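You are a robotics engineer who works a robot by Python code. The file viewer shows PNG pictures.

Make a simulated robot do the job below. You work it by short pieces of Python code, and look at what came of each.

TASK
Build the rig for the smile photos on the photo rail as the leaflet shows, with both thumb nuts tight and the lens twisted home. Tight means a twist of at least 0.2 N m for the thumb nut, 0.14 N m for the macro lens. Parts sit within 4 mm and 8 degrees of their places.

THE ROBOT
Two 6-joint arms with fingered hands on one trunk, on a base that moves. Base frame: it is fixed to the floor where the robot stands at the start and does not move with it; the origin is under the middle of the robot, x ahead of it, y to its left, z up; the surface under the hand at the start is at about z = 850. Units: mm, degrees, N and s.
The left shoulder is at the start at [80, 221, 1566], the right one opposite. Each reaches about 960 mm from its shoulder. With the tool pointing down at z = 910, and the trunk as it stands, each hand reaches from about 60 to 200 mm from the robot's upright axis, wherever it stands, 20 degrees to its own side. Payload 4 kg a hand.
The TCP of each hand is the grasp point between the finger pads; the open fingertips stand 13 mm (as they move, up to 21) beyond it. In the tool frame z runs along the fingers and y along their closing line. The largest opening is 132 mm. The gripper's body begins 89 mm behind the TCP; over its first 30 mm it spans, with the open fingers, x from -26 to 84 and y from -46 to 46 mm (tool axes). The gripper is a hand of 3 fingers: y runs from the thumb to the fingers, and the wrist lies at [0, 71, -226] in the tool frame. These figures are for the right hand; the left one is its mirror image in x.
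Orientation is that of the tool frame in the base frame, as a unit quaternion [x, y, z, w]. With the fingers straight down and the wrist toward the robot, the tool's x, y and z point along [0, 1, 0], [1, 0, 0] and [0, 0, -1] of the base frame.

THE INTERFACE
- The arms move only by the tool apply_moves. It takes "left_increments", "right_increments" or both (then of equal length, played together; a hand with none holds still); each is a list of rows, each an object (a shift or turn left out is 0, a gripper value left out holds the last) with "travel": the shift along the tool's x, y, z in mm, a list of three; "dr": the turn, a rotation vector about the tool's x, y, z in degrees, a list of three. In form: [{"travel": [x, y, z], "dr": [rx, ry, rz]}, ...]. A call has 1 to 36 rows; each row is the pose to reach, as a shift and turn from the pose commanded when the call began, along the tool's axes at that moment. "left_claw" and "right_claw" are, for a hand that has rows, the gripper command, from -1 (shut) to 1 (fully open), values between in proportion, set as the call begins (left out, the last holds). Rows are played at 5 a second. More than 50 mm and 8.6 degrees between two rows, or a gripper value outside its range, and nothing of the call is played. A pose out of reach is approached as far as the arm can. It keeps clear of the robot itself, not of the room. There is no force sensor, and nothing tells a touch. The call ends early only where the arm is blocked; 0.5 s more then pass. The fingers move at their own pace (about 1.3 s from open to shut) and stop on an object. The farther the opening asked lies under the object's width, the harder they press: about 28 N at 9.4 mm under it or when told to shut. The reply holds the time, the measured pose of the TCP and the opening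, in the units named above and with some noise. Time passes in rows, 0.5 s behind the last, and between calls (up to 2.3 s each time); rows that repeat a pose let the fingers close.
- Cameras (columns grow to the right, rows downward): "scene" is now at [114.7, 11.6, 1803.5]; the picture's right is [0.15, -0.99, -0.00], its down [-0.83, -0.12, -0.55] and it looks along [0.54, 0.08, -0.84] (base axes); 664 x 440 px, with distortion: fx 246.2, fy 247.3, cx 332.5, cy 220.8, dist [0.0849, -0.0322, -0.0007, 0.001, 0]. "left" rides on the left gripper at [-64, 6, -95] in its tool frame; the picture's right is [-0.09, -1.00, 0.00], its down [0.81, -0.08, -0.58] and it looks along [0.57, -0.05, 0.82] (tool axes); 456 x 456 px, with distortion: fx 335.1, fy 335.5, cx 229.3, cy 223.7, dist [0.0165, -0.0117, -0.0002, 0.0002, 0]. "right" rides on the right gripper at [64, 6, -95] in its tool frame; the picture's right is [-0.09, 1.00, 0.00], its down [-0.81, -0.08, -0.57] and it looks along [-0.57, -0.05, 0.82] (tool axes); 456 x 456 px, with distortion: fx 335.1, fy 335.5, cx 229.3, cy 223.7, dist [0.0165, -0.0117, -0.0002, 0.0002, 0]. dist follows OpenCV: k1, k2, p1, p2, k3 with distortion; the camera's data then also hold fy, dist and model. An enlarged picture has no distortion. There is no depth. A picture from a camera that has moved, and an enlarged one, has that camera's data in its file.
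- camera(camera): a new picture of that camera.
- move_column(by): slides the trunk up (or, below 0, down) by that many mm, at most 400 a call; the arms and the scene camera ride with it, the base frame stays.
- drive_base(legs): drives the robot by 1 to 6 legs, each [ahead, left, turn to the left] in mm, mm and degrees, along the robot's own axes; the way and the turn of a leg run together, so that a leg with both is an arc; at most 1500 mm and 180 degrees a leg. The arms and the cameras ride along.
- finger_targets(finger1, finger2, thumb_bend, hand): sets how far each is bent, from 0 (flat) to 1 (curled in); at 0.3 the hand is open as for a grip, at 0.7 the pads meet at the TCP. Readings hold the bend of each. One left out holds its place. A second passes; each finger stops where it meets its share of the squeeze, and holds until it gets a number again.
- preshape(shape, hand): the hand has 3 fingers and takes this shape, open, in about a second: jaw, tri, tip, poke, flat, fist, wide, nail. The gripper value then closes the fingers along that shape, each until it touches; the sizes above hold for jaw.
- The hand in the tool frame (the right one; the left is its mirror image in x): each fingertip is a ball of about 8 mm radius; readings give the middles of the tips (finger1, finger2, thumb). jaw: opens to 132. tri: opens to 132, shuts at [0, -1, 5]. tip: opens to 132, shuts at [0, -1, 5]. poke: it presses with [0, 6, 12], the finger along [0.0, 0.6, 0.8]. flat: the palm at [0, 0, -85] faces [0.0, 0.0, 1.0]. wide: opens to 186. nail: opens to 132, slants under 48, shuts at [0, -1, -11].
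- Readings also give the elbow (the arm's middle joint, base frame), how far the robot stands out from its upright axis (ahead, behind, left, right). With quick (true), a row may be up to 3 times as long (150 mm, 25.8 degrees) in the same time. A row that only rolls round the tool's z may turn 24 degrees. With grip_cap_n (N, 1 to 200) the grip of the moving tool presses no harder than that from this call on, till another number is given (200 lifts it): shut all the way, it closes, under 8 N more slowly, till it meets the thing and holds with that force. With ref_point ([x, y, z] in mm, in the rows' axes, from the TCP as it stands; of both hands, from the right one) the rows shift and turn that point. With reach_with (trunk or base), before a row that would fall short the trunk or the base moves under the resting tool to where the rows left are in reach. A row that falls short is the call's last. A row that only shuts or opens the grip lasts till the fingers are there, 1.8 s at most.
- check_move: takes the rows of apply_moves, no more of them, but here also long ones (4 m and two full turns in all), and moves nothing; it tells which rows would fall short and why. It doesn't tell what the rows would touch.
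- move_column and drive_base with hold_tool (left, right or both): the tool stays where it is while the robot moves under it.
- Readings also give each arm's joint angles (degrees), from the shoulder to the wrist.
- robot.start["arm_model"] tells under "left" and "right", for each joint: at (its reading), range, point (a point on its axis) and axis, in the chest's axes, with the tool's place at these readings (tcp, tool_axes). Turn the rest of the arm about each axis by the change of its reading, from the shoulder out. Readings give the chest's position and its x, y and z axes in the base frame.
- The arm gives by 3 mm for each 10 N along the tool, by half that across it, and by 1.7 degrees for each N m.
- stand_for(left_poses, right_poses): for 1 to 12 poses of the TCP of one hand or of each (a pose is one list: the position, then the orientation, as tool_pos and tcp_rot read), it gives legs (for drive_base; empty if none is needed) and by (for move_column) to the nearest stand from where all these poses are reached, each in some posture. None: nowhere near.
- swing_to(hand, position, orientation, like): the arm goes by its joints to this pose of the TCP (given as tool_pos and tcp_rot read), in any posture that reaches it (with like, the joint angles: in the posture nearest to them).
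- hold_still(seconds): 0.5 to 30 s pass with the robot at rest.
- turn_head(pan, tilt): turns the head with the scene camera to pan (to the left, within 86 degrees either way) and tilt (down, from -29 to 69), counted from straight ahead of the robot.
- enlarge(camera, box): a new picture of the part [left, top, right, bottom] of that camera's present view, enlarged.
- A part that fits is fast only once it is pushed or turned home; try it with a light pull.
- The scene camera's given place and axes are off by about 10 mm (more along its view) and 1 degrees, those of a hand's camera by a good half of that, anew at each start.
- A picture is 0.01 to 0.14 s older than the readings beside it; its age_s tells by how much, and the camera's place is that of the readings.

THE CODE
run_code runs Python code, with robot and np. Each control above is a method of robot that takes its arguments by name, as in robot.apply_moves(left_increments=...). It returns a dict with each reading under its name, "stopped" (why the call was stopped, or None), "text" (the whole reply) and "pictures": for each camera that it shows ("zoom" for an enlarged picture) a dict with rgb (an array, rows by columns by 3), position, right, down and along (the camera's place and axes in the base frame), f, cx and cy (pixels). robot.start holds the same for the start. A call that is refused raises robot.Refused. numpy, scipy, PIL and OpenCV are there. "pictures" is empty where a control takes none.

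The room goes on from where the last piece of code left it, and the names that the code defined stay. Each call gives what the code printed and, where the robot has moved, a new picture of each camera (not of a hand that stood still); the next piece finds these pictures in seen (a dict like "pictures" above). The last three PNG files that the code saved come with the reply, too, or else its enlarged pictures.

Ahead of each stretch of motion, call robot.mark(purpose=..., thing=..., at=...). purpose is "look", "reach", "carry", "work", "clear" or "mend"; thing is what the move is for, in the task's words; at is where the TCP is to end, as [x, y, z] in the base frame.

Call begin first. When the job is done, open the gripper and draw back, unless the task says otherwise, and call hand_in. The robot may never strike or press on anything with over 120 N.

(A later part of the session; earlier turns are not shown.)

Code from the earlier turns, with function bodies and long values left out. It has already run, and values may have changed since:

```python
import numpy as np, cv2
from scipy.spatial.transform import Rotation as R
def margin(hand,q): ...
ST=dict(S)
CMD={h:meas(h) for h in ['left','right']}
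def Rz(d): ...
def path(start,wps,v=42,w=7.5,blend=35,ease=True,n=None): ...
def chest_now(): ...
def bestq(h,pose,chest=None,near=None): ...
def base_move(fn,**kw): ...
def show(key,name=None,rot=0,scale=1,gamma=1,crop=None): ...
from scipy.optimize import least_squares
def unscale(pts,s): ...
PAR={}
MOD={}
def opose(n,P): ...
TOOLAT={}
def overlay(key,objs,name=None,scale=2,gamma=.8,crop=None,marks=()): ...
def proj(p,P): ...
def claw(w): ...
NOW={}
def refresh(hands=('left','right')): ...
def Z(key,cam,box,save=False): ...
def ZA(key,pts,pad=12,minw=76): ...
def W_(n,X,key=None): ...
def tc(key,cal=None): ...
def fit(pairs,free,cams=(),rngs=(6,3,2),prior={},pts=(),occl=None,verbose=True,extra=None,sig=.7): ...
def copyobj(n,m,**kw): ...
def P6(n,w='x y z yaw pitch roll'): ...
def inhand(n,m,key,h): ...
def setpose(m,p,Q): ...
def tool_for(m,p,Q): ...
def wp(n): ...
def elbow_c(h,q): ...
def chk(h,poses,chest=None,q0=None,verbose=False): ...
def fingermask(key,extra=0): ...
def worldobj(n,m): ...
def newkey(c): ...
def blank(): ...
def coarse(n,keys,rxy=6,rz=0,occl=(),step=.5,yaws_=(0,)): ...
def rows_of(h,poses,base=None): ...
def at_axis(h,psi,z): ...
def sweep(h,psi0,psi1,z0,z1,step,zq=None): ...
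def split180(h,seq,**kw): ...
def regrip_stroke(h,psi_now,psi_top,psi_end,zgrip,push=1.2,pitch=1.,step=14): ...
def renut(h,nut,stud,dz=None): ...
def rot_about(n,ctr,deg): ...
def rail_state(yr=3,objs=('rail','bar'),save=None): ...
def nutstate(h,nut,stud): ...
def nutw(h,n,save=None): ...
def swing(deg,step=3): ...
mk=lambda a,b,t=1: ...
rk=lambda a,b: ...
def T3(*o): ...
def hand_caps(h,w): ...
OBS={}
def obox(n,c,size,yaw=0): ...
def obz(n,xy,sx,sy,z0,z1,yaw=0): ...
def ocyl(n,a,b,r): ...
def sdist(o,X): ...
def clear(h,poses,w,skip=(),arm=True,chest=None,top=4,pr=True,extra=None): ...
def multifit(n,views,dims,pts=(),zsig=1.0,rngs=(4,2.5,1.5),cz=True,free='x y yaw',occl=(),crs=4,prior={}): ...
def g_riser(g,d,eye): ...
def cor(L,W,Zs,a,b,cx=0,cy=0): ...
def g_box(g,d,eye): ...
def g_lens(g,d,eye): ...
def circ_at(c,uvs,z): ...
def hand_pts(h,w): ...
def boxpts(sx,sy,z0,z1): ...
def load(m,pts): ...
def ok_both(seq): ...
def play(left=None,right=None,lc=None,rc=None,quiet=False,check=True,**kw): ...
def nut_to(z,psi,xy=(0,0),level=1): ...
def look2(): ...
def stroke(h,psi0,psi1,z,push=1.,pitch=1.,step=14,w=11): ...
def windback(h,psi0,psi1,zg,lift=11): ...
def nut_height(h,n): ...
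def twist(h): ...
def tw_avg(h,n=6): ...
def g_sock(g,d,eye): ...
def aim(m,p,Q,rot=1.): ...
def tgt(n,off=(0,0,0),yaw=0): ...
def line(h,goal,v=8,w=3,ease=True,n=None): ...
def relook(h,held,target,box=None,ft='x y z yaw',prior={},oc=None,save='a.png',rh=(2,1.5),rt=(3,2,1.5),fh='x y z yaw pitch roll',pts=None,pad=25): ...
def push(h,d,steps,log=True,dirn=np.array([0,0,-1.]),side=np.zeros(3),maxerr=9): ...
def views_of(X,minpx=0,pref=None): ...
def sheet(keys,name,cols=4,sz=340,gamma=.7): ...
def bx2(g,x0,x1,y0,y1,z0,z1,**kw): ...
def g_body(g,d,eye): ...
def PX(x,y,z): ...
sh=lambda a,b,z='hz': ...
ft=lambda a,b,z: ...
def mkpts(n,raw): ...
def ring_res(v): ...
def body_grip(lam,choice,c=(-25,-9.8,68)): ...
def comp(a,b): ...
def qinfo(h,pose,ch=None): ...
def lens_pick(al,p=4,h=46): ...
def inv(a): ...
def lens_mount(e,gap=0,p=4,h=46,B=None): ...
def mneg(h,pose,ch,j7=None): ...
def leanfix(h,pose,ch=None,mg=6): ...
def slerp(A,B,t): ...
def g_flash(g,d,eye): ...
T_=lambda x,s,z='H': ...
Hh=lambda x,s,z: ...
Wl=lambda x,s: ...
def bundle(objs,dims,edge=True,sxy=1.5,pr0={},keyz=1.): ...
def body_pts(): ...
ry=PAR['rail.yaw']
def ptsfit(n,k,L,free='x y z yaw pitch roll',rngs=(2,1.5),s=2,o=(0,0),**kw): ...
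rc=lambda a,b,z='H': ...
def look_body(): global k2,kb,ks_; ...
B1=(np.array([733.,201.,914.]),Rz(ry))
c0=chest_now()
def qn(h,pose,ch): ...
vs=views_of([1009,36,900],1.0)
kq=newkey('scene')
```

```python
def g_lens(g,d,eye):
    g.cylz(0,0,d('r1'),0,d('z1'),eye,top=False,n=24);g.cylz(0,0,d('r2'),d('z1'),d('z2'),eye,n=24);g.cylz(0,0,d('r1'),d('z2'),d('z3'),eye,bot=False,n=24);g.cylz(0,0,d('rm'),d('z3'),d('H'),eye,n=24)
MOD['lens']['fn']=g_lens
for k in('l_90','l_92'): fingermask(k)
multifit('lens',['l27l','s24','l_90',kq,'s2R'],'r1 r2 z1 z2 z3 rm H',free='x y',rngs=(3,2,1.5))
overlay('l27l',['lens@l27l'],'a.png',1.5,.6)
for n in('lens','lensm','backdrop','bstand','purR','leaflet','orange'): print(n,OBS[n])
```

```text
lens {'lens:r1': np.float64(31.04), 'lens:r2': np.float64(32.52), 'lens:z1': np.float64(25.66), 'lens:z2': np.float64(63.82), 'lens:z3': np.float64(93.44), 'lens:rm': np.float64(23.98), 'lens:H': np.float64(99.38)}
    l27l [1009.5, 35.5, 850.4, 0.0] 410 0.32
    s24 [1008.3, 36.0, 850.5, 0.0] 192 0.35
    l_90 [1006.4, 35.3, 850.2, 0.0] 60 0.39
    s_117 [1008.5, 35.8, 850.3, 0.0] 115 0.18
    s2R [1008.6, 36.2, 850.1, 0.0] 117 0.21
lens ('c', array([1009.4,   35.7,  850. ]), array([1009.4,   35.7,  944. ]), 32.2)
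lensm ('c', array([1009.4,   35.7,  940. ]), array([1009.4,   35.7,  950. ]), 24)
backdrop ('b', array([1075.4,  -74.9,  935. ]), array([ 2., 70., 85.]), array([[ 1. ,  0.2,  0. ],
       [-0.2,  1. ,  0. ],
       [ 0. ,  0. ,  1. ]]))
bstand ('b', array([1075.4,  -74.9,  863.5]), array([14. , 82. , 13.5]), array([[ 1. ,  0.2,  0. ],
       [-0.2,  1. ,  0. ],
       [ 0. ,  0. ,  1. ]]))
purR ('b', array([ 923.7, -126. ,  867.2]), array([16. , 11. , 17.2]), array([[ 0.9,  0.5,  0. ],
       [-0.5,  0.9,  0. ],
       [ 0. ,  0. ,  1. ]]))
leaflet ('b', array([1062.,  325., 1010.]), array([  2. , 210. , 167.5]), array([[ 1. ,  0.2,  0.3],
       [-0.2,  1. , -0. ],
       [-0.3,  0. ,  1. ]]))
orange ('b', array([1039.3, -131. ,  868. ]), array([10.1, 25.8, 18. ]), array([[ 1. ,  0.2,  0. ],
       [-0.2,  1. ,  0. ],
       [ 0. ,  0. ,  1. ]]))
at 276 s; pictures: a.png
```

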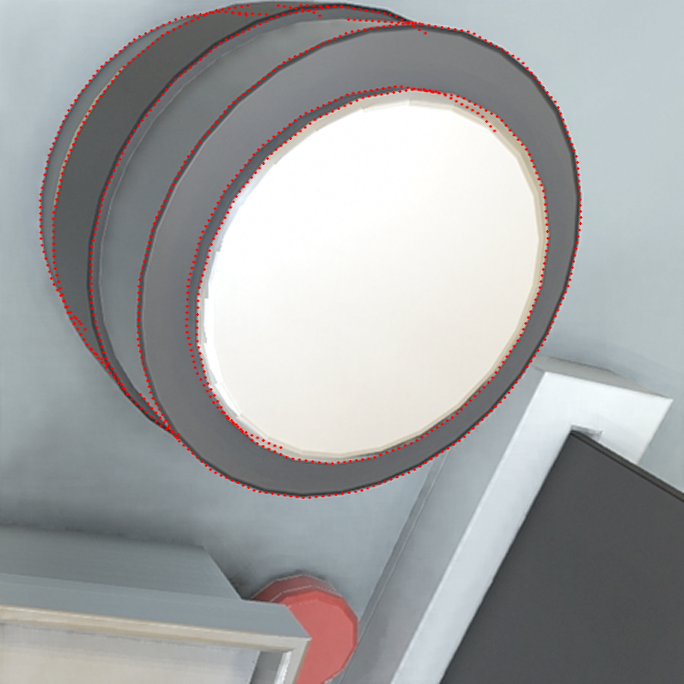

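```python
def rig_obs():
    ry=PAR['rail.yaw'];d=lambda k:PAR['rail:'+k];z=863.5
    obz('g_rail',W_('rail',[d('cx'),0,0])[:2],d('L'),d('W'),850,z,ry)
    obz('g_bar',W_('bar',[0,0,0])[:2],38,294,z,z+7.6,ry+1)
    for s,n in((1,'F'),(-1,'N')):
        obz('g_bs'+n,W_('bar',[0,s*125,0])[:2],28.5,28.5,z,z+27.5,ry+1-s*25.3);c=W_('bar',[0,s*40,0]);ocyl('g_nut'+n,[c[0],c[1],z],[c[0],c[1],z+27],10)
    obz('g_ms',W_('rail',[d('mx'),0,0])[:2],28.5,28.5,z,z+21.5,ry);obz('g_slot',W_('rail',[d('bx'),0,0])[:2],12.5,148.5,z,z+23.5,ry)
rig_obs()
def body_obs(n='body'):
    y=PAR[n+'.yaw'];z=wp(n)[0][2]
    obz('body',W_(n,[-18.3,-9.3,0])[:2],44.6,114.3,z+12,z+88.4,y);obz('bodymain',W_(n,[-18.3,0,0])[:2],45,72,z+12,z+92.5,y)
    obz('bodyhump',W_(n,[-18,0,0])[:2],40,48,z+88,z+107,y);obz('bodyshoe',W_(n,[-18,0,0])[:2],25,25,z+100,z+114.5,y);obz('bodyeye',W_(n,[-44,0,0])[:2],9,27,z+79,z+101,y)
    ocyl('bodyring',W_(n,[3,0,55.5]),W_(n,[12.2,0,55.5]),33)
setpose('body',np.array([733.5,201.,914.]),Rz(ry));body_obs();B1=wp('body')
PAR['lens.x']=1009;PAR['lens.y']=35.8;L0=wp('lens')
def lens_pick(al,p=5.5,h=48):
    z=np.array([np.cos(np.radians(al))*np.cos(np.radians(p)),np.sin(np.radians(al))*np.cos(np.radians(p)),-np.sin(np.radians(p))]);y=np.array([np.sin(np.radians(al)),-np.cos(np.radians(al)),0]);Q=np.c_[np.cross(y,z),y,z]
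    return L0[0]+[0,0,h]-4.7*z,Q
for dz in(230,260,290):
    ch=(c0[0]-[0,0,dz],c0[1])
    for al in(8,12,16,20):
        g=lens_pick(al);print(dz,al,qinfo('right',g,ch),end=' ')
        if bestq('right',g,ch) is not None: clear('right',[g],100,skip=('lens',),chest=ch,top=3)
        else: print()
```

```text
230 8 m 41 e412 [4, 31, 0, 43, 94, -62, -13] clear right [('g_rail', (2.3, 'wrist0', 0)), ('table', (8.2, 'wrist0', 0)), ('g_bsF', (11.8, 'motor0', 0))]
230 12 m 35 e430 [5, 34, 0, 37, 93, -67, -15] clear right [('g_rail', (7.9, 'wrist0', 0)), ('table', (8.2, 'wrist0', 0)), ('g_bsF', (20.3, 'motor0', 0))]
230 16 m 27 e452 [6, 39, 0, 29, 93, -72, -19] clear right [('table', (8.2, 'wrist0', 0)), ('g_rail', (15.2, 'wrist0', 0)), ('leaflet', (22.9, 't0', 0))]
230 20 None 
260 8 m 51 e400 [4, 28, 0, 53, 90, -62, -5] clear right [('g_rail', (2.3, 'wrist0', 0)), ('table', (8.2, 'wrist0', 0)), ('g_bsF', (11.8, 'motor0', 0))]
260 12 m 46 e415 [5, 31, 0, 48, 90, -67, -7] clear right [('g_rail', (7.9, 'wrist0', 0)), ('table', (8.2, 'wrist0', 0)), ('g_bsF', (20.3, 'motor0', 0))]
260 16 m 41 e432 [6, 34, 0, 43, 90, -72, -9] clear right [('table', (8.2, 'wrist0', 0)), ('g_rail', (15.2, 'wrist0', 0)), ('leaflet', (22.9, 't0', 0))]
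260 20 m 33 e452 [7, 38, 0, 35, 89, -77, -13] clear right [('table', (8.2, 'wrist0', 0)), ('g_rail', (24.1, 'wrist0', 0)), ('leaflet', (24.9, 't0', 0))]
290 8 m 53 e394 [4, 27, 0, 60, 87, -62, 2] clear right [('g_rail', (2.3, 'wrist0', 0)), ('table', (8.2, 'wrist0', 0)), ('g_bsF', (11.8, 'motor0', 0))]
290 12 m 48 e407 [5, 29, 0, 56, 87, -67, 0] clear right [('g_rail', (7.9, 'wrist0', 0)), ('table', (8.2, 'wrist0', 0)), ('g_bsF', (20.3, 'motor0', 0))]
290 16 m 43 e422 [6, 32, 0, 52, 88, -72, -2] clear right [('table', (8.2, 'wrist0', 0)), ('g_rail', (15.2, 'wrist0', 0)), ('leaflet', (22.9, 't0', 0))]
290 20 m 38 e439 [7, 35, 0, 46, 88, -77, -5] clear right [('table', (8.2, 'wrist0', 0)), ('g_rail', (24.1, 'wrist0', 0)), ('leaflet', (24.9, 't0', 0))]
at 276 s; pictures: none, as the robot has not moved
```

```python
DZ=260;gl=lens_pick(15,6,48);chD=(c0[0]-[0,0,DZ],c0[1])
preR=(gl[0]+[0,0,DZ+24]-10*gl[1][:,2],gl[1]);print(qinfo('right',preR))
pR=path(CMD['right'],[(np.array([860,-10,1150.]),slerp(CMD['right'][1],gl[1],.5)),preR],v=40,w=7.5,blend=80)
a=chk('right',pR);b=clear('right',pR,104)
c=clear('right',[(preR[0]-[0,0,t],preR[1]) for t in np.linspace(0,DZ,27)],104,arm=False)
p,Q=CMD['left'];p=p+[0,0,3.5];back=B1[1]@np.array([-58,0,4.])
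pL=[(p,Q),(p,Q)]+path((p,Q),[(p+back,Q)],v=16)
d_=chk('left',pL);e_=clear('left',pL[2:],132)
print(qinfo('left',pL[-1],chD),len(pL),len(pR))
```

```text
m 43 e411 [6, 29, 0, 55, 87, -72, 0]
right rows 14 min margin 5 at 0 max step 11 elbow 344 minJ4 55 end q [  6.3  29.3   0.   55.2  87.  -71.7  -0.5]
clear right [('leaflet', (76.7, 't0', 13)), ('wallB', (156.2, 'f0', 13)), ('backdrop', (157.8, 'f0', 13)), ('bodyhump', (171.3, 't0', 1))]
clear right [('lens', (20.3, 't0', 26)), ('leaflet', (26.7, 't0', 26)), ('lensm', (28.5, 't0', 24)), ('g_rail', (31.3, 'wrist0', 26))]
left rows 8 min margin -5 at 7 max step 2 elbow 261 minJ4 93 end q [  -3.8   -1.4    0.    95.    27.   -54.1 -176.9]
clear left [('body', (7.9, 'f0', 1)), ('bodymain', (20.6, 't1', 0)), ('bodyhump', (27.4, 't2', 0)), ('bodyeye', (34.7, 't2', 0))]
m 13 e314 [-4, 12, 0, 126, 22, -95, -159] 8 14
at 276 s; pictures: none, as the robot has not moved
```

```python
def backstop(gap,lam=38,roll=40,w=0):
    l=np.radians(lam);z=np.array([np.sin(l),0,-np.cos(l)]);y=np.array([0,-1.,0]);Q=np.c_[np.cross(y,z),y,z]@Rz(-roll)
    tips=np.array([[12,8.3,5],[-12,8.3,5],[0,-8.6,4]])@Q.T;i=tips[:,0].argmax()
    return np.array([-41.5-8.2-gap,0,55.5])-tips[i],Q
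for roll in(20,40,60,90):
    for gap in(0,25):
        g=comp(B1,backstop(gap,38,roll));print(roll,gap,qn('left',g,c0),end=' ');clear('left',[g],0,top=3)
endL=(p+B1[1]@np.array([-52,0,50.]),B1[1]@backstop(0,33,32)[1])
pL=[(p,Q),(p,Q)]+path((p,Q),[(p+B1[1]@np.array([-15,0,26.]),slerp(Q,endL[1],.2)),endL],v=16,w=5)
d_=chk('left',pL);e_=clear('left',pL[2:],132);print(qn('left',endL,chD))
```

```text
20 0 m 20 e267 [-6, 0, 0, 87, 20, -49, -152] clear left [('bodyeye', (-1.0, 'f1', 0)), ('bodymain', (0.7, 'f0', 0)), ('body', (0.9, 'f0', 0))]
20 25 m 16 e269 [-2, 0, 0, 87, 23, -50, -156] clear left [('bodyeye', (22.0, 'f1', 0)), ('bodymain', (25.7, 'f0', 0)), ('body', (25.9, 'f0', 0))]
40 0 m 46 e269 [-8, 2, 0, 88, 6, -59, -126] clear left [('bodyeye', (-6.1, 'f2', 0)), ('bodymain', (0.1, 'f1', 0)), ('body', (0.3, 'f1', 0))]
40 25 m 42 e271 [-4, 1, 0, 88, 8, -59, -130] clear left [('bodyeye', (17.7, 'f1', 0)), ('bodymain', (25.1, 'f1', 0)), ('body', (25.3, 'f1', 0))]
60 0 m 43 e275 [-10, 4, 0, 87, -1, -72, -106] clear left [('bodyeye', (-9.5, 'f1', 0)), ('bodymain', (-2.7, 'f1', 0)), ('body', (-2.5, 'f1', 0))]
60 25 m 43 e277 [-6, 3, 0, 87, 0, -72, -110] clear left [('bodyeye', (14.6, 'f1', 0)), ('bodymain', (22.3, 'f1', 0)), ('body', (22.5, 'f1', 0))]
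90 0 m 24 e290 [-11, 9, 0, 83, -2, -91, -82] clear left [('bodyeye', (-11.1, 'f2', 0)), ('bodymain', (-4.4, 'f1', 0)), ('body', (-4.2, 'f1', 0))]
90 25 m 24 e293 [-7, 8, 0, 83, -2, -91, -85] clear left [('bodyeye', (12.9, 'f1', 0)), ('bodymain', (20.6, 'f1', 0)), ('body', (20.8, 'f1', 0))]
left rows 11 min margin 5 at 0 max step 5 elbow 260 minJ4 93 end q [  -7.7   -0.4    0.   103.4    4.7  -68.9 -132.9]
clear left [('body', (7.5, 'f0', 0)), ('bodymain', (21.0, 't0', 1)), ('bodyhump', (29.4, 't2', 0)), ('bodyeye', (37.5, 't2', 0))]
m  2 e338 [-8, 19, 0, 128, 5, -113, -129]
at 276 s; pictures: none, as the robot has not moved
```

```python
for lam,roll in((42,22),(46,24),(50,26)):
    g=comp(B1,backstop(0,lam,roll));print(lam,roll,qn('left',g,c0),end=' ');clear('left',[g],0,top=3)
endL=(p+B1[1]@np.array([-58,0,22.]),B1[1]@backstop(0,40,26)[1])
pL=[(p,Q),(p,Q)]+path((p,Q),[(p+B1[1]@np.array([-20,0,18.]),slerp(Q,endL[1],.28)),endL],v=16,w=5)
d_=chk('left',pL);e_=clear('left',pL[2:],132);print(qn('left',endL,chD))
ql=mneg('left',endL,chD)
if d_ and e_>4 and margin('left',ql)>6:
    robot.mark(purpose='reach',thing='macro lens',at=preR[0].tolist())
    play(left=pL,right=pR,lc=1,rc=claw(104))
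```

```text
42 22 m 20 e269 [-4, 1, 0, 85, 25, -49, -152] clear left [('bodyeye', (-0.4, 'f1', 0)), ('bodymain', (0.7, 'f0', 0)), ('body', (0.9, 'f0', 0))]
46 24 m 19 e271 [-2, 1, 0, 83, 29, -49, -153] clear left [('bodyeye', (0.3, 'f1', 0)), ('bodymain', (0.7, 'f0', 0)), ('body', (0.9, 'f0', 0))]
50 26 m 18 e274 [-1, 1, 0, 81, 34, -49, -154] clear left [('bodymain', (0.7, 'f0', 0)), ('body', (0.9, 'f0', 0)), ('bodyeye', (1.0, 'f1', 0))]
left rows 10 min margin 5 at 0 max step 4 elbow 261 minJ4 93 end q [  -2.2   -1.6    0.    97.2   18.5  -59.7 -145.2]
clear left [('body', (7.5, 'f0', 0)), ('bodymain', (21.0, 't0', 1)), ('bodyhump', (29.4, 't2', 0)), ('bodyeye', (36.7, 't2', 0))]
m 13 e321 [-2, 13, 0, 127, 16, -102, -132]
left pos [ 743.6  284.2 1013.4] err [-0.6 -1.7  0.7] rot err [-0.03, 0.06, 0.04] w 130.8 t 279.8
right pos [ 994.6   28.  1183.3] err [-0.3 -4.  -0.6] rot err [0.31, 0.05, 0.0] w 104.8 t 279.8
at 280 s; pictures: scene, right, left
```

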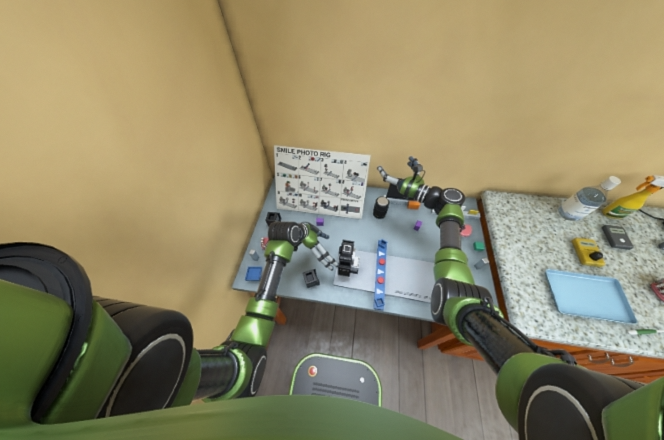

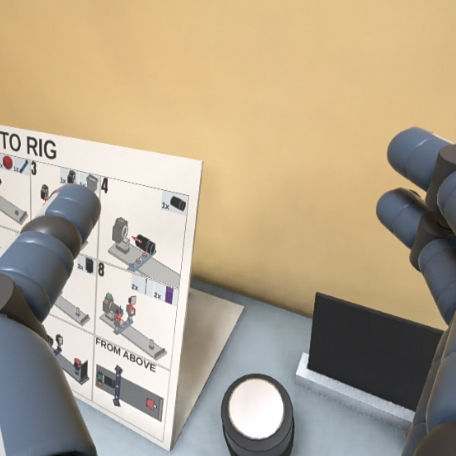

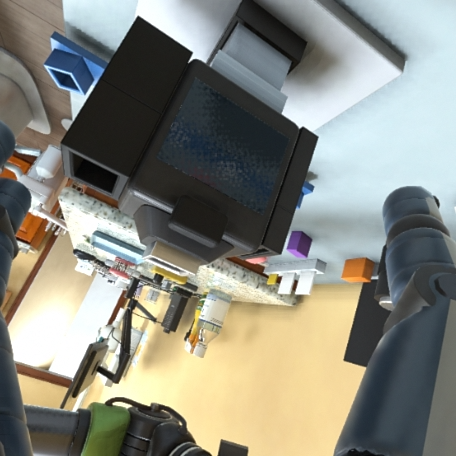

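```python
Z('r41s','right',[95,180,195,290]);show('r41s','a.png',0,2)
Z('r41b','right',[280,280,456,456]);Z('r41t','right',[85,325,185,425])
kq=newkey('right');ZA(kq,[[1009,36,930]],pad=45);coarse('lens',[kq],4,0);fit([('lens',kq)],P6('lens','x y'),rngs=(3,2,1.5))
ks_=newkey('scene');ZA(ks_,[[733,200,960]],pad=20);coarse('body',[ks_],4,0,yaws_=(-1,0,1));fit([('body',ks_)],P6('body','x y yaw'),rngs=(2,1.5));overlay(ks_,['body'],'b.png',2,.6,crop=[300,100,1000,800])
show('r41t','c.png',0,2)
```

```text
lens.x=1011.24(0.01)  lens.y=34.56(0.01)
lens/r_118 n410 m0.47
body.x=734.17(0.07)  body.y=202.09(0.07)  body.yaw=-102.34(0.10)
body/s_119 n154 m0.25
at 280 s; pictures: a.png, b.png, c.png
```

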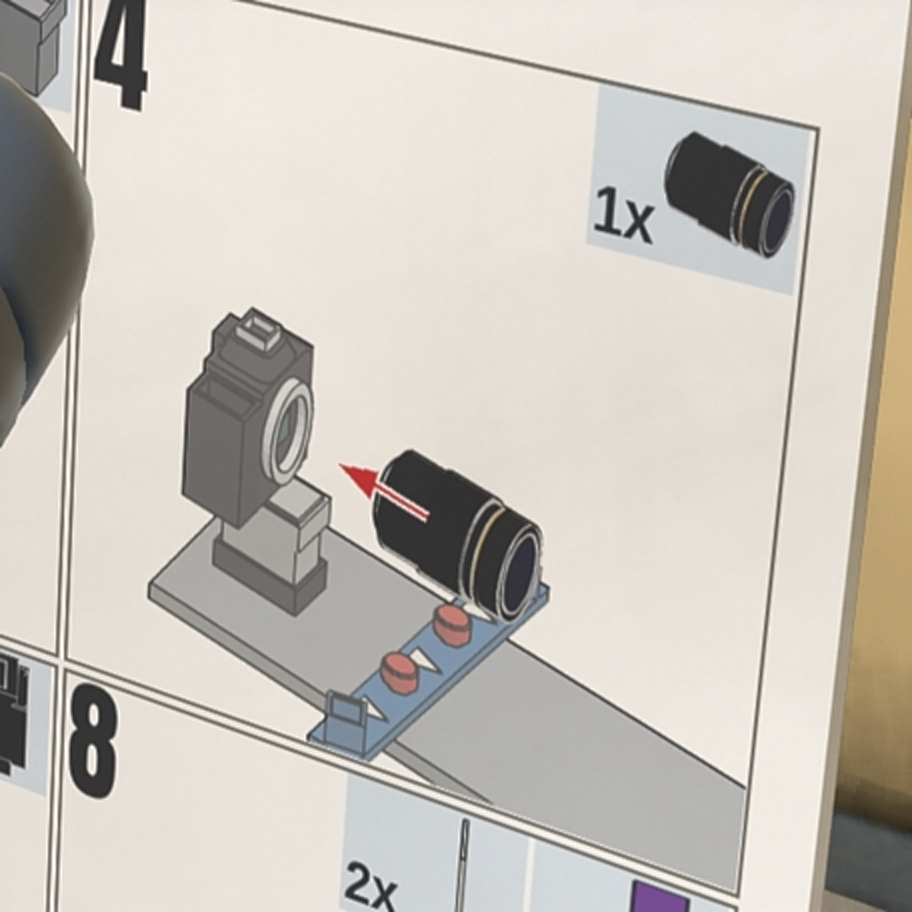

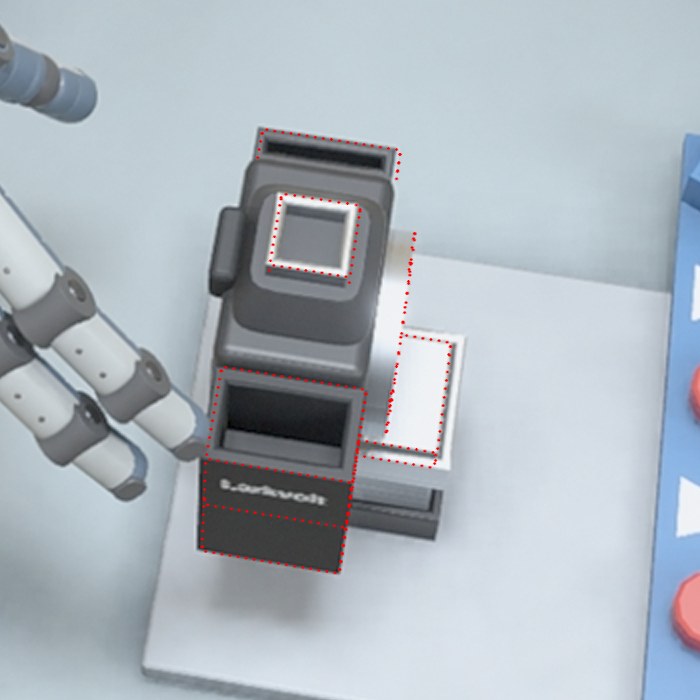

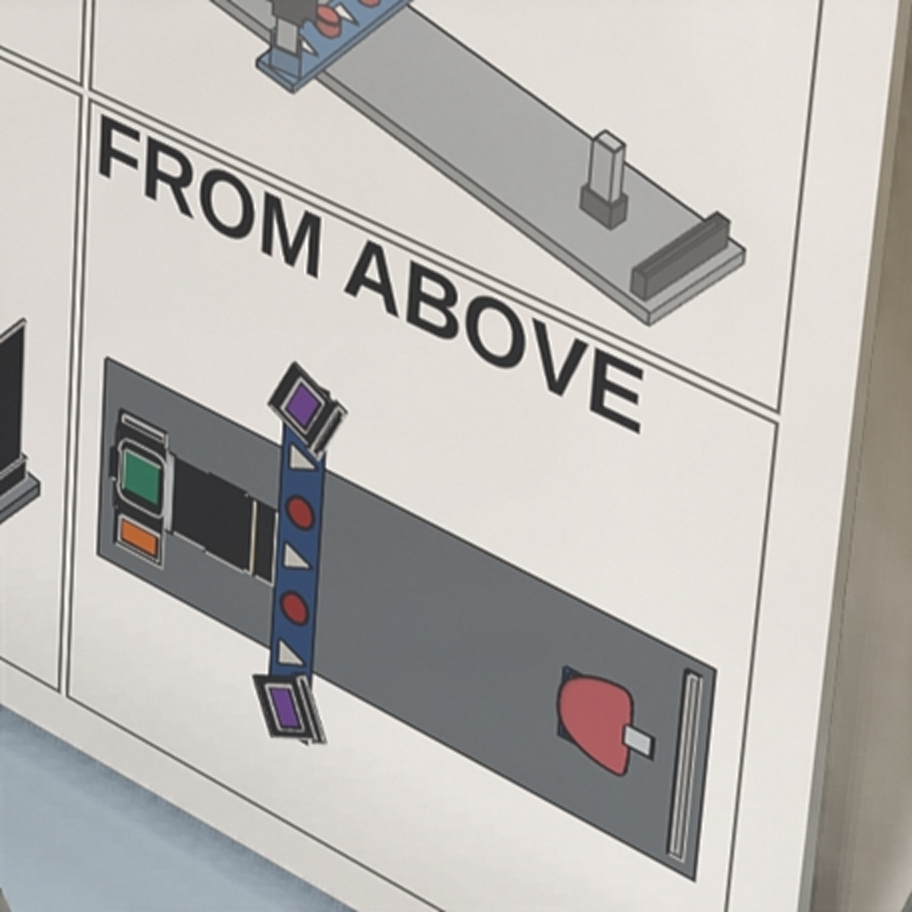

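```python
body_obs()
robot.mark(purpose='reach',thing='macro lens',at=(preR[0]-[0,0,DZ]).tolist())
cl=CMD['left'];base_move(robot.move_column,by=-DZ,hold_tool='left')
refresh();print(NOW['left'][0],NOW['right'][0])
kq=newkey('right');Z(kq,'right',[0,0,456,456]);fingermask(kq);print(coarse('lens',[kq],4,2));fit([('lens',kq)],P6('lens','x y z'),rngs=(3,2,1.5),prior={'lens.z':(850.3,1.5)})
overlay(kq,['lens'],'a.png',2,.6)
kw=newkey('scene');ZA(kw,[[1009,36,900],[800,-90,900]],pad=15);show(kw,'b.png',0,1.5,.8)
```

```text
[235.5, 295.0, -10.2] [233.7, 293.8, 1324.5] t 284.2
left [742.4, 284.0, 1012.4] [0.738, -0.581, 0.149, 0.307]
right [994.3, 29.3, 925.4] [0.737, 0.096, 0.663, -0.089]
[ 743.6  283.9 1013.4] [992.3  27.9 924.4]
(np.float64(0.9080871593924186), array([-2.5,  1. ,  2. ]), 0)
lens.x=1008.45(0.09)  lens.y=35.37(0.05)  lens.z=852.35(0.08)
lens/r_120 n172 m0.41
at 284 s; pictures: scene, right, a.png, b.png
```

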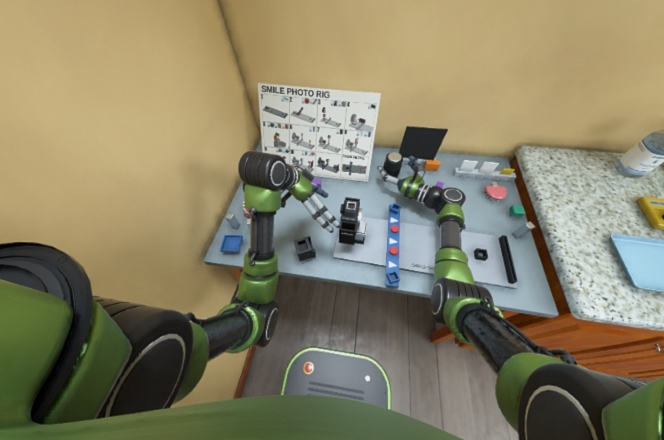

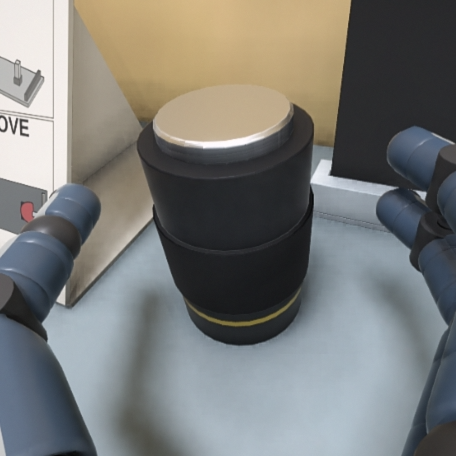

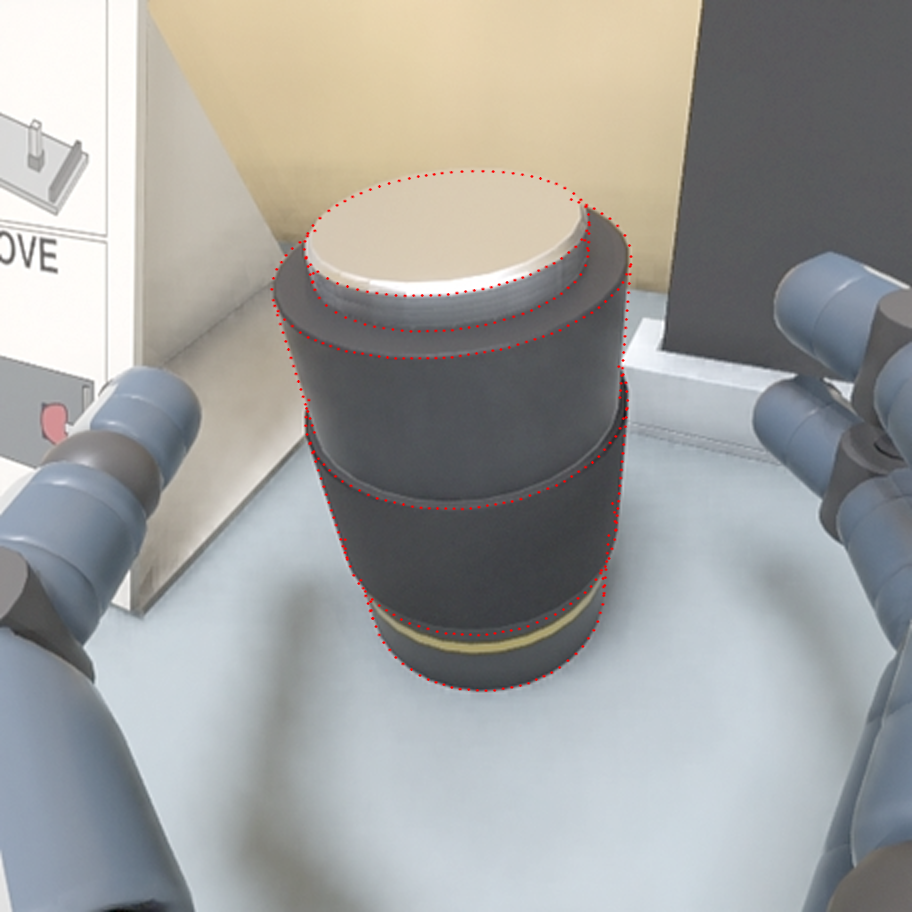

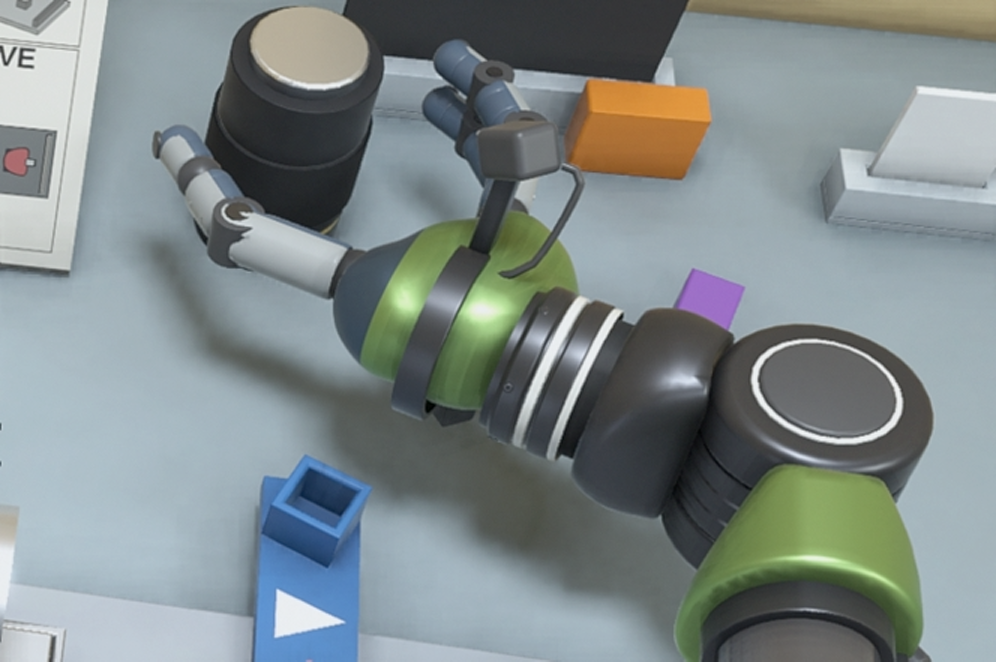

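```python
ZA('s42c',[[1006,-223,920],[973,-401,880],[895,-322,860]],pad=6);ZA('s42g',[[815,-350,880],[722,-328,918],[895,-322,860]],pad=8);ZA('s42t',[[722,595,860],[797,603,918]],pad=10);ZA('s42b',[[733,201,960]],pad=25);ZA('s42o',[[1039,-131,870],[1075,-75,1000]],pad=15)
L0=wp('lens');gl=lens_pick(15,6,48)
def relcmd(h,g):
    tp,T=NOW[h];c,C=CMD[h];return c+(g[0]-tp),g[1]@T.T@C
g=relcmd('right',gl);print(g[0],gl[0])
seq=line('right',g,10);a=chk('right',seq);b=clear('right',seq,104,skip=('lens',))
robot.mark(purpose='reach',thing='macro lens',at=gl[0].tolist())
play(right=seq,rc=claw(84))
kq=newkey('right');Z(kq,'right',[0,0,456,456]);fingermask(kq);print(coarse('lens',[kq],3,2));fit([('lens',kq)],P6('lens','x y z'),rngs=(3,2,1.5),prior={'lens.z':(852,1.5)})
overlay(kq,['lens'],'a.png',1.5,.6)
tp,T=NOW['right'];print('axis point in tool',T.T@(W_('lens',[0,0,48])-tp))
```

```text
[1003.9   34.2  900.8] [1003.9   34.2  900.8]
right rows 5 min margin 43 at 0 max step 3 elbow 410 minJ4 46 end q [  5.7  32.3   0.   46.5  89.  -70.9  -6.6]
clear right [('table', (12.2, 'wrist0', 4)), ('g_rail', (16.1, 'wrist0', 4)), ('leaflet', (21.2, 't0', 4)), ('g_bsF', (28.1, 'motor0', 4))]
right pos [1005.8   34.8  899.2] err [ 1.9  0.6 -1.6] rot err [-0.08, -0.3, -0.08] w 84.5 t 285.6
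(np.float64(0.8190996054395614), array([ 1.5,  1. , -1. ]), 0)
lens.x=1009.61(0.07)  lens.y=36.33(0.04)  lens.z=851.43(0.05)
lens/r_122 n199 m0.44
axis point in tool [ 0.6 -0.5  4. ]
at 286 s; pictures: scene, right, a.png
```

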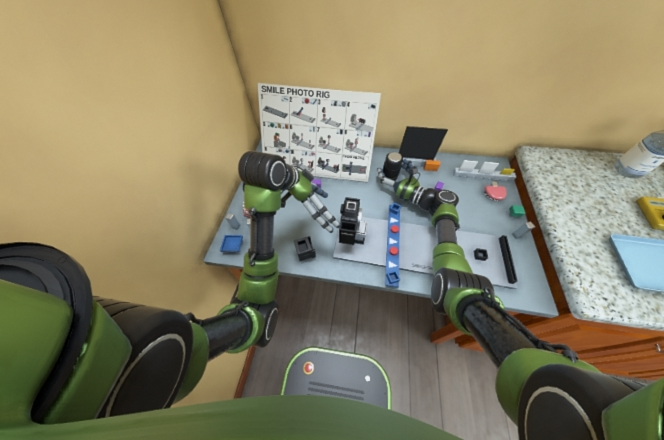

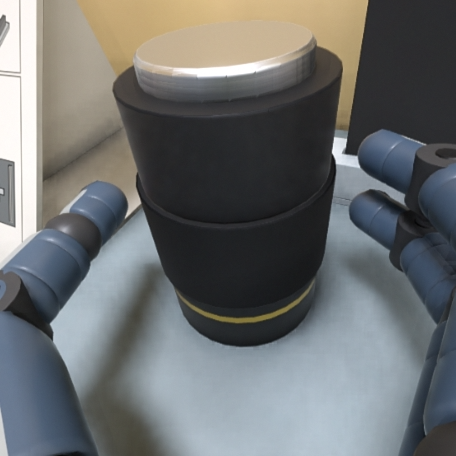

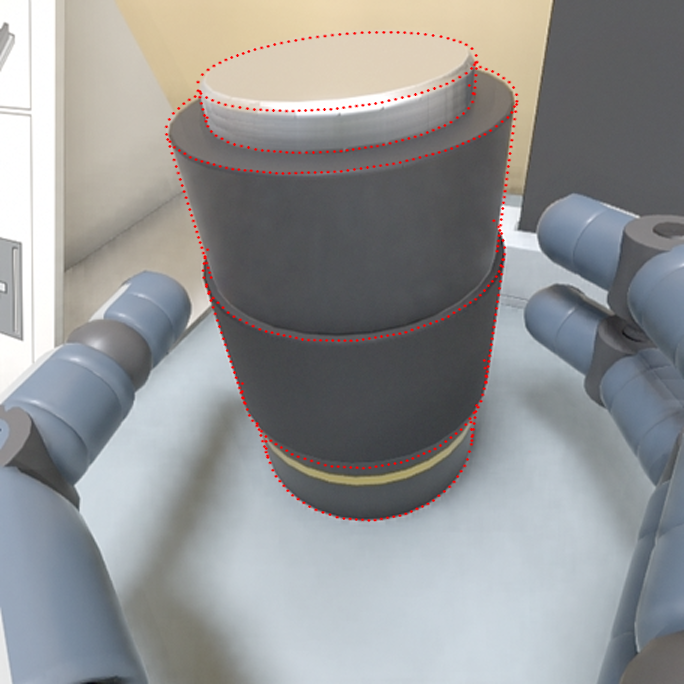

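```python
play(right=[CMD['right']]*3,rc=claw(50));print(ST['right_fingertips'])
p,Q=CMD['right']
robot.mark(purpose='carry',thing='macro lens',at=(p+[0,0,20]).tolist())
play(right=path((p,Q),[(p+[0,0,20],Q)],v=9))
def fit_axial(n,ks,rngs=(3,2,1.5),occl=None,verbose=2):
    """round part held in a hand: position and the two tilts, about its own frame"""
    m=n+'~';copyobj(n,m);h=MOD[n].get('hand');copyobj(n,n,parent=m);setpose(n,np.zeros(3),np.eye(3))
    try: fit([(n,k) for k in ks],P6(n,'x y z pitch roll'),rngs=rngs,occl=occl,verbose=verbose)
    finally:
        p,Q=opose(n,PAR);MOD[n]['parent']=None;setpose(n,p,Q)
kq=newkey('right');Z(kq,'right',[0,0,456,456]);fingermask(kq)
inhand('lens','lensH','r_122','right');fit_axial('lensH',[kq],(5,3,2,1.5))
overlay(kq,['lensH'],'a.png',2,.55);print(ST['right_fingertips'],opose('lensH',PAR))
```

```text
right pos [1006.1   35.2  899. ] err [ 2.1  1.1 -1.8] rot err [-0.15, -0.21, -0.07] w 58.7 t 287.0
[[12.4, 38.1, 4.6], [-12.1, 39.5, 5.6], [-0.4, -37.0, 2.7]]
right pos [1006.5   35.1  920.9] err [2.5 0.9 0. ] rot err [-0.1, -0.22, -0.02] w 58.7 t 288.8
lensH.x=-0.77(0.08)  lensH.y=-0.99(0.09)  lensH.z=0.48(0.07)  lensH.pitch=0.10(0.08)  lensH.roll=0.08(0.06)
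[[12.4, 38.1, 4.6], [-12.0, 37.9, 5.1], [-0.4, -37.0, 2.7]] (array([-46.7,   0.1,   7.8]), array([[ 0.1,  0. ,  1. ],
       [ 0.3, -1. ,  0. ],
       [ 1. ,  0.3, -0.1]]))
at 289 s; pictures: scene, right, a.png
```

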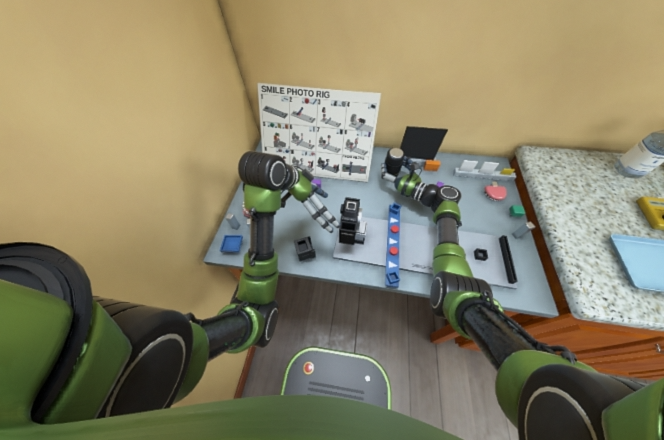

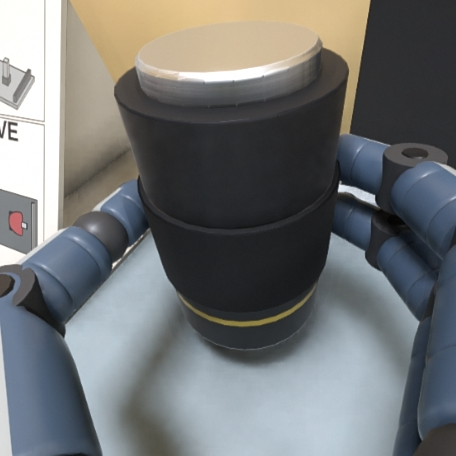

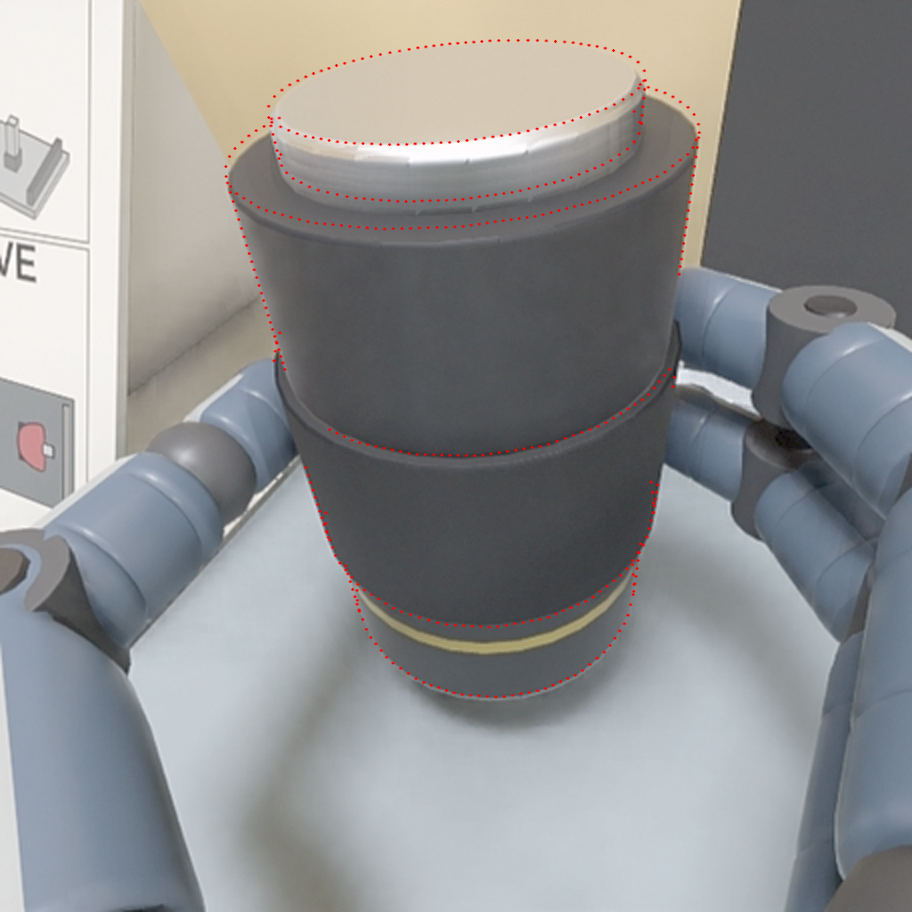

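```python
def g_lens(g,d,eye):
    g.cylz(0,0,d('r1'),0,d('z1'),eye,top=False,n=24);g.cylz(0,0,d('r2'),d('z1'),d('z2'),eye,n=24);g.cylz(0,0,d('r1'),d('z2'),d('z3'),eye,bot=False,n=24);g.cylz(0,0,d('rm'),d('z3'),d('H'),eye,n=24)
    g.circ(0,0,d('rm')-d('ch'),d('H')+d('ch'),24);g.solid(0,0,30,30,d('H')-1,d('H')+d('ch')+.3)
PAR['lens:ch']=1.;
for n in('lens','lensH'): MOD[n]['fn']=g_lens
def circfit(n,k,C,s=2,tilt=True):
    p0,Q0=opose(n,PAR);c=tc(k);tp,T=TOOLAT[k][MOD[n]['hand']] if MOD[n].get('hand') else (np.zeros(3),np.eye(3));t=np.linspace(0,2*np.pi,1441)
    def pose(v): return p0+Q0@v[:3],Q0@R.from_rotvec(np.radians([v[3],v[4],0])).as_matrix()
    def res(v):
        p,Q=pose(v);p,Q=tp+T@p,T@Q;out=[]
        for r,z,uvs in C:
            U_=proj(c,p+np.c_[r*np.cos(t),r*np.sin(t),np.full(len(t),z)]@Q.T)
            for uv in unscale(uvs,s):
                i=np.linalg.norm(U_[:-1]-uv,axis=1).argmin();e=U_[i+1]-U_[i];out.append((e[0]*(uv-U_[i])[1]-e[1]*(uv-U_[i])[0])/np.linalg.norm(e))
        return np.r_[out,v[3:]/(5 if tilt else .01)]
    s_=least_squares(res,np.zeros(5),x_scale=1,diff_step=None);setpose(n,*pose(s_.x));print(s_.x.round(2),'rms %.2f'%np.sqrt(np.mean(s_.fun**2)))
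d=lambda k:PAR['lens:'+k]
circfit('lensH',kq,[(d('r1'),d('z3'),[(228,182),(270,222),(380,244),(520,238),(640,197),(697,137)]),(d('rm'),d('z3'),[(330,202),(420,213),(540,198)]),(d('rm'),d('H'),[(330,157),(420,165),(520,152),(620,112)]),(d('rm')-1,d('H')+1,[(400,50),(500,40),(600,50)]),(d('r2'),d('z2'),[(279,385),(330,440),(450,468),(580,440),(670,370)]),(d('r2'),d('z1'),[(380,598),(480,628),(600,585)]),(d('r1'),0,[(400,675),(500,701),(600,665)])])
fit_axial('lensH',[kq],(1.5,1.5))
overlay(kq,['lensH'],'a.png',2,.55);p_,Q_=opose('lensH',PAR);print((p_+48*Q_[:,2]).round(2),np.degrees(np.arcsin(Q_[1:,2])).round(2))
```

```text
[ 0.6  0.2 -1.2  0.1 -0.6] rms 1.59
lensH.x=0.11(0.08)  lensH.y=-0.03(0.08)  lensH.z=-0.00(0.05)  lensH.pitch=-0.21(0.06)  lensH.roll=0.02(0.05)
[-0.2  0.3  3.2] [ 0.2 -6.5]
at 289 s; pictures: a.png
```

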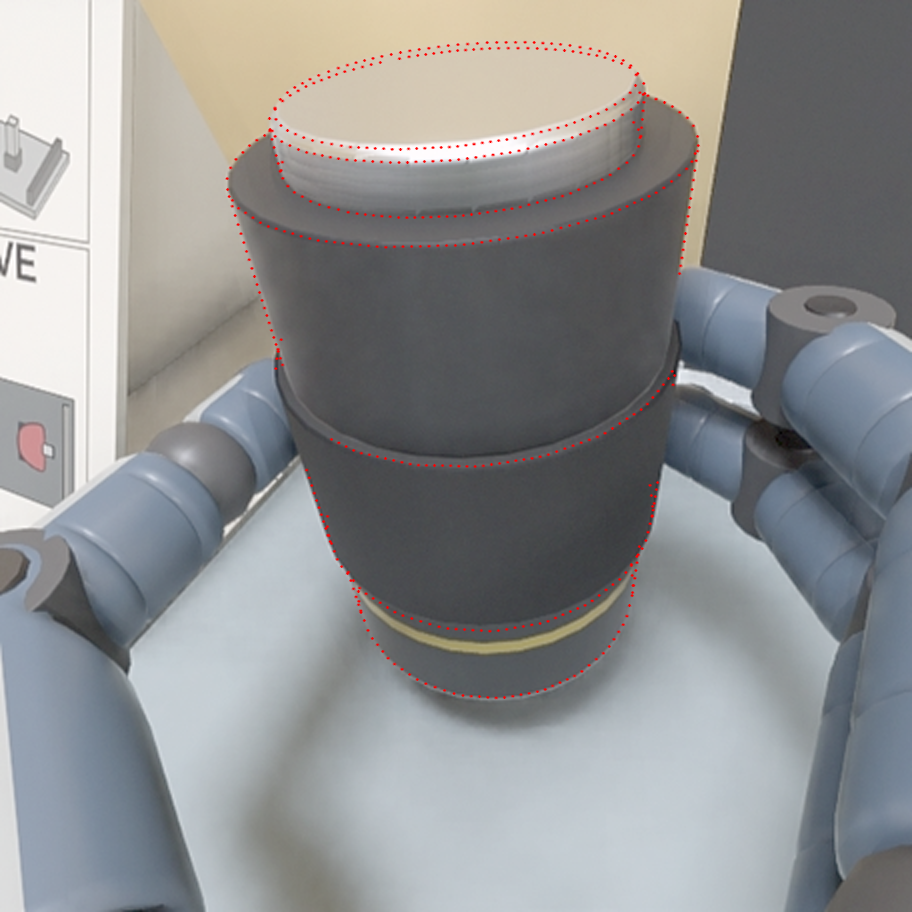

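```python
robot.mark(purpose='carry',thing='macro lens',at=(CMD['right'][0]+[0,0,DZ]).tolist())
base_move(robot.move_column,by=DZ,hold_tool='left');refresh()
kq=newkey('right');Z(kq,'right',[0,0,456,456]);fingermask(kq);fit_axial('lensH',[kq],(2,1.5))
def lens_goal(e,gap,B=None):
    """pose of the lens with its flange gap mm before the ring, hand at elevation e"""
    B=B or wp('body');hp,hQ=opose('lensH',PAR);a=hQ[:,2];u=np.array([0,0,1.])-a*a[2];u/=np.linalg.norm(u)
    ez=B[1]@np.array([-1.,0,0]);ex=B[1]@np.array([0,np.cos(np.radians(e)),-np.sin(np.radians(e))])
    T=np.c_[ex,np.cross(ez,ex),ez]@np.c_[u,np.cross(a,u),a].T
    return B[0]+B[1]@np.array([PAR['body:mx']+PAR['lens:z3']+gap,0,PAR['body:mz']]),T@hQ
def lens_tool(e,gap,B=None): return tool_for('lensH',*lens_goal(e,gap,B))
for e in(-25,-20,-15,-10,0,15,25,40,55,65,70):
    g=lens_tool(e,0);print(e,qinfo('right',g),end=' ');clear('right',[g],65,top=3,skip=('lens',))
```

```text
[235.5, 295.0, -10.2] [235.1, 293.2, 1584.0] t 293.1
left [741.5, 284.5, 1011.5] [0.739, -0.581, 0.148, 0.308]
right [1006.1, 36.4, 1179.9] [0.736, 0.099, 0.664, -0.086]
lensH.x=-0.18(0.08)  lensH.y=-0.08(0.07)  lensH.z=-0.04(0.05)  lensH.pitch=0.07(0.06)  lensH.roll=-0.01(0.05)
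-25 m 31 e238 [-45, 6, 0, 37, -109, -53, 141] clear right [('riser', (1.2, 't2', 0)), ('body', (10.6, 'cam0', 0)), ('g_rail', (13.8, 'palm0', 0))]
-20 m 43 e240 [-45, 1, 0, 49, -99, -49, 129] clear right [('riser', (2.0, 't1', 0)), ('body', (13.4, 'cam0', 0)), ('g_rail', (21.5, 't1', 0))]
-15 m 54 e244 [-45, -3, 0, 57, -88, -46, 118] clear right [('riser', (3.2, 't1', 0)), ('body', (15.4, 'cam0', 0)), ('g_rail', (24.1, 't1', 0))]
-10 m 61 e248 [-45, -5, 0, 64, -77, -45, 106] clear right [('riser', (4.6, 't1', 0)), ('body', (16.7, 'cam0', 0)), ('bodyring', (26.0, 'f0', 0))]
0 m 58 e254 [-44, -8, 0, 75, -56, -47, 85] clear right [('riser', (6.7, 't1', 0)), ('body', (17.1, 'cam0', 0)), ('bodyring', (26.0, 'f0', 0))]
15 m 57 e255 [-40, -9, 0, 87, -32, -58, 60] clear right [('riser', (9.3, 't0', 0)), ('body', (12.1, 'cam0', 0)), ('bodyring', (26.0, 'f0', 0))]
25 m 47 e252 [-37, -8, 0, 91, -21, -68, 50] clear right [('body', (9.9, 'cam0', 0)), ('riser', (11.4, 't0', 0)), ('bodyring', (26.0, 'f0', 0))]
40 m 30 e248 [-32, -3, 0, 93, -10, -85, 39] clear right [('riser', (15.3, 't0', 0)), ('body', (20.7, 'cam0', 0)), ('bodyring', (26.0, 'f0', 0))]
55 m 15 e257 [-28, 4, 0, 90, -2, -100, 34] clear right [('riser', (21.0, 't0', 0)), ('bodyring', (26.0, 'f0', 0)), ('bodyhump', (27.8, 'cam0', 0))]
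65 m  5 e271 [-25, 9, 0, 84, 3, -110, 31] clear right [('bodyshoe', (25.5, 'cam0', 0)), ('bodyring', (26.0, 'f0', 0)), ('riser', (26.3, 't0', 0))]
70 m  2 e282 [-24, 12, 0, 81, 5, -113, 30] clear right [('bodyshoe', (23.9, 'cam0', 0)), ('bodyring', (26.0, 'f0', 0)), ('bodymain', (27.4, 'f2', 0))]
at 293 s; pictures: scene, right, 927_zoom.png
```

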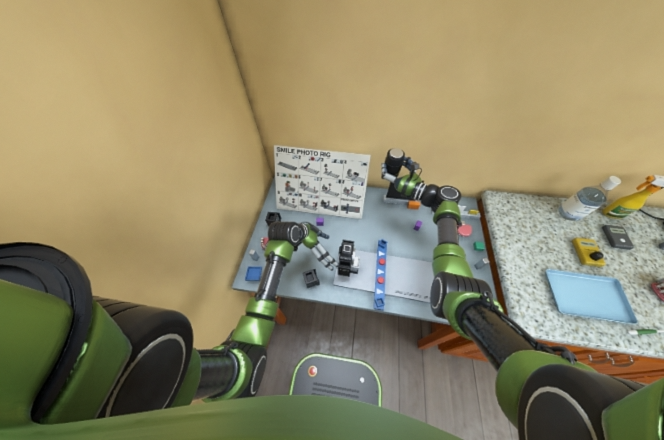

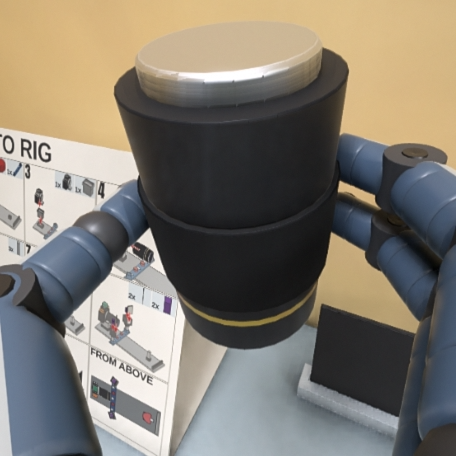

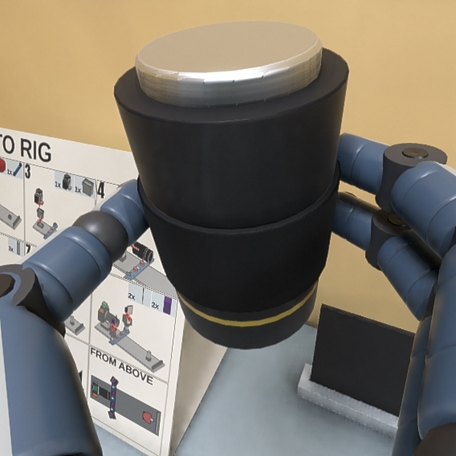

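```python
def cylpts(r,z0,z1,n=12,m=4): return np.array([[r*np.cos(a),r*np.sin(a),z] for a in np.arange(n)*2*np.pi/n for z in np.linspace(z0,z1,m)])
E0=-12;g=lens_tool(E0,20);B1=wp('body');xb=B1[1][:,0]
pR=path(CMD['right'],[(g[0]+xb*45+[30,0,130],slerp(CMD['right'][1],g[1],.8)),(g[0]+xb*14+[0,0,25],g[1]),g],v=36,w=7.5,blend=40)
a=chk('right',pR);b=clear('right',pR,65,skip=('lens',),extra=load('lensH',cylpts(32.5,0,100)))
gL=comp(B1,backstop(5,48,25));pL=path(CMD['left'],[(gL[0]-xb*22+[0,0,6],gL[1]),gL],n=len(pR)-3)
c=chk('left',pL);d_=clear('left',pL[:7],132);e_=clear('left',pL[6:],0);print(len(pR))
if a and c and b>8 and d_>8 and e_>3:
    robot.mark(purpose='carry',thing='macro lens',at=g[0].tolist())
    play(left=pL,right=pR,lc=claw(1))
    print(ST['left_fingertips'],ST['right_fingertips'])
```

```text
right rows 16 min margin 42 at 9 max step 22 elbow 242 minJ4 59 end q [-42.1  -6.5   0.   63.8 -82.4 -42.7 110.3]
clear right [('riser', (11.1, 'load', 15)), ('bodyring', (13.5, 'load', 15)), ('body', (15.8, 'cam0', 13)), ('bodymain', (21.5, 'load', 15))]
left rows 13 min margin 16 at 8 max step 2 elbow 261 minJ4 83 end q [  -0.4    0.7    0.    83.1   31.8  -49.4 -154.3]
clear left [('body', (5.3, 'f0', 6)), ('bodymain', (20.4, 'f0', 6)), ('bodyhump', (32.4, 'f0', 6)), ('bodyeye', (39.9, 'f0', 6))]
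clear left [('bodyeye', (4.9, 'f1', 6)), ('bodymain', (5.7, 'f0', 6)), ('body', (5.9, 'f0', 6)), ('bodyhump', (18.5, 'f1', 6))]
16
at 293 s; pictures: none, as the robot has not moved
```

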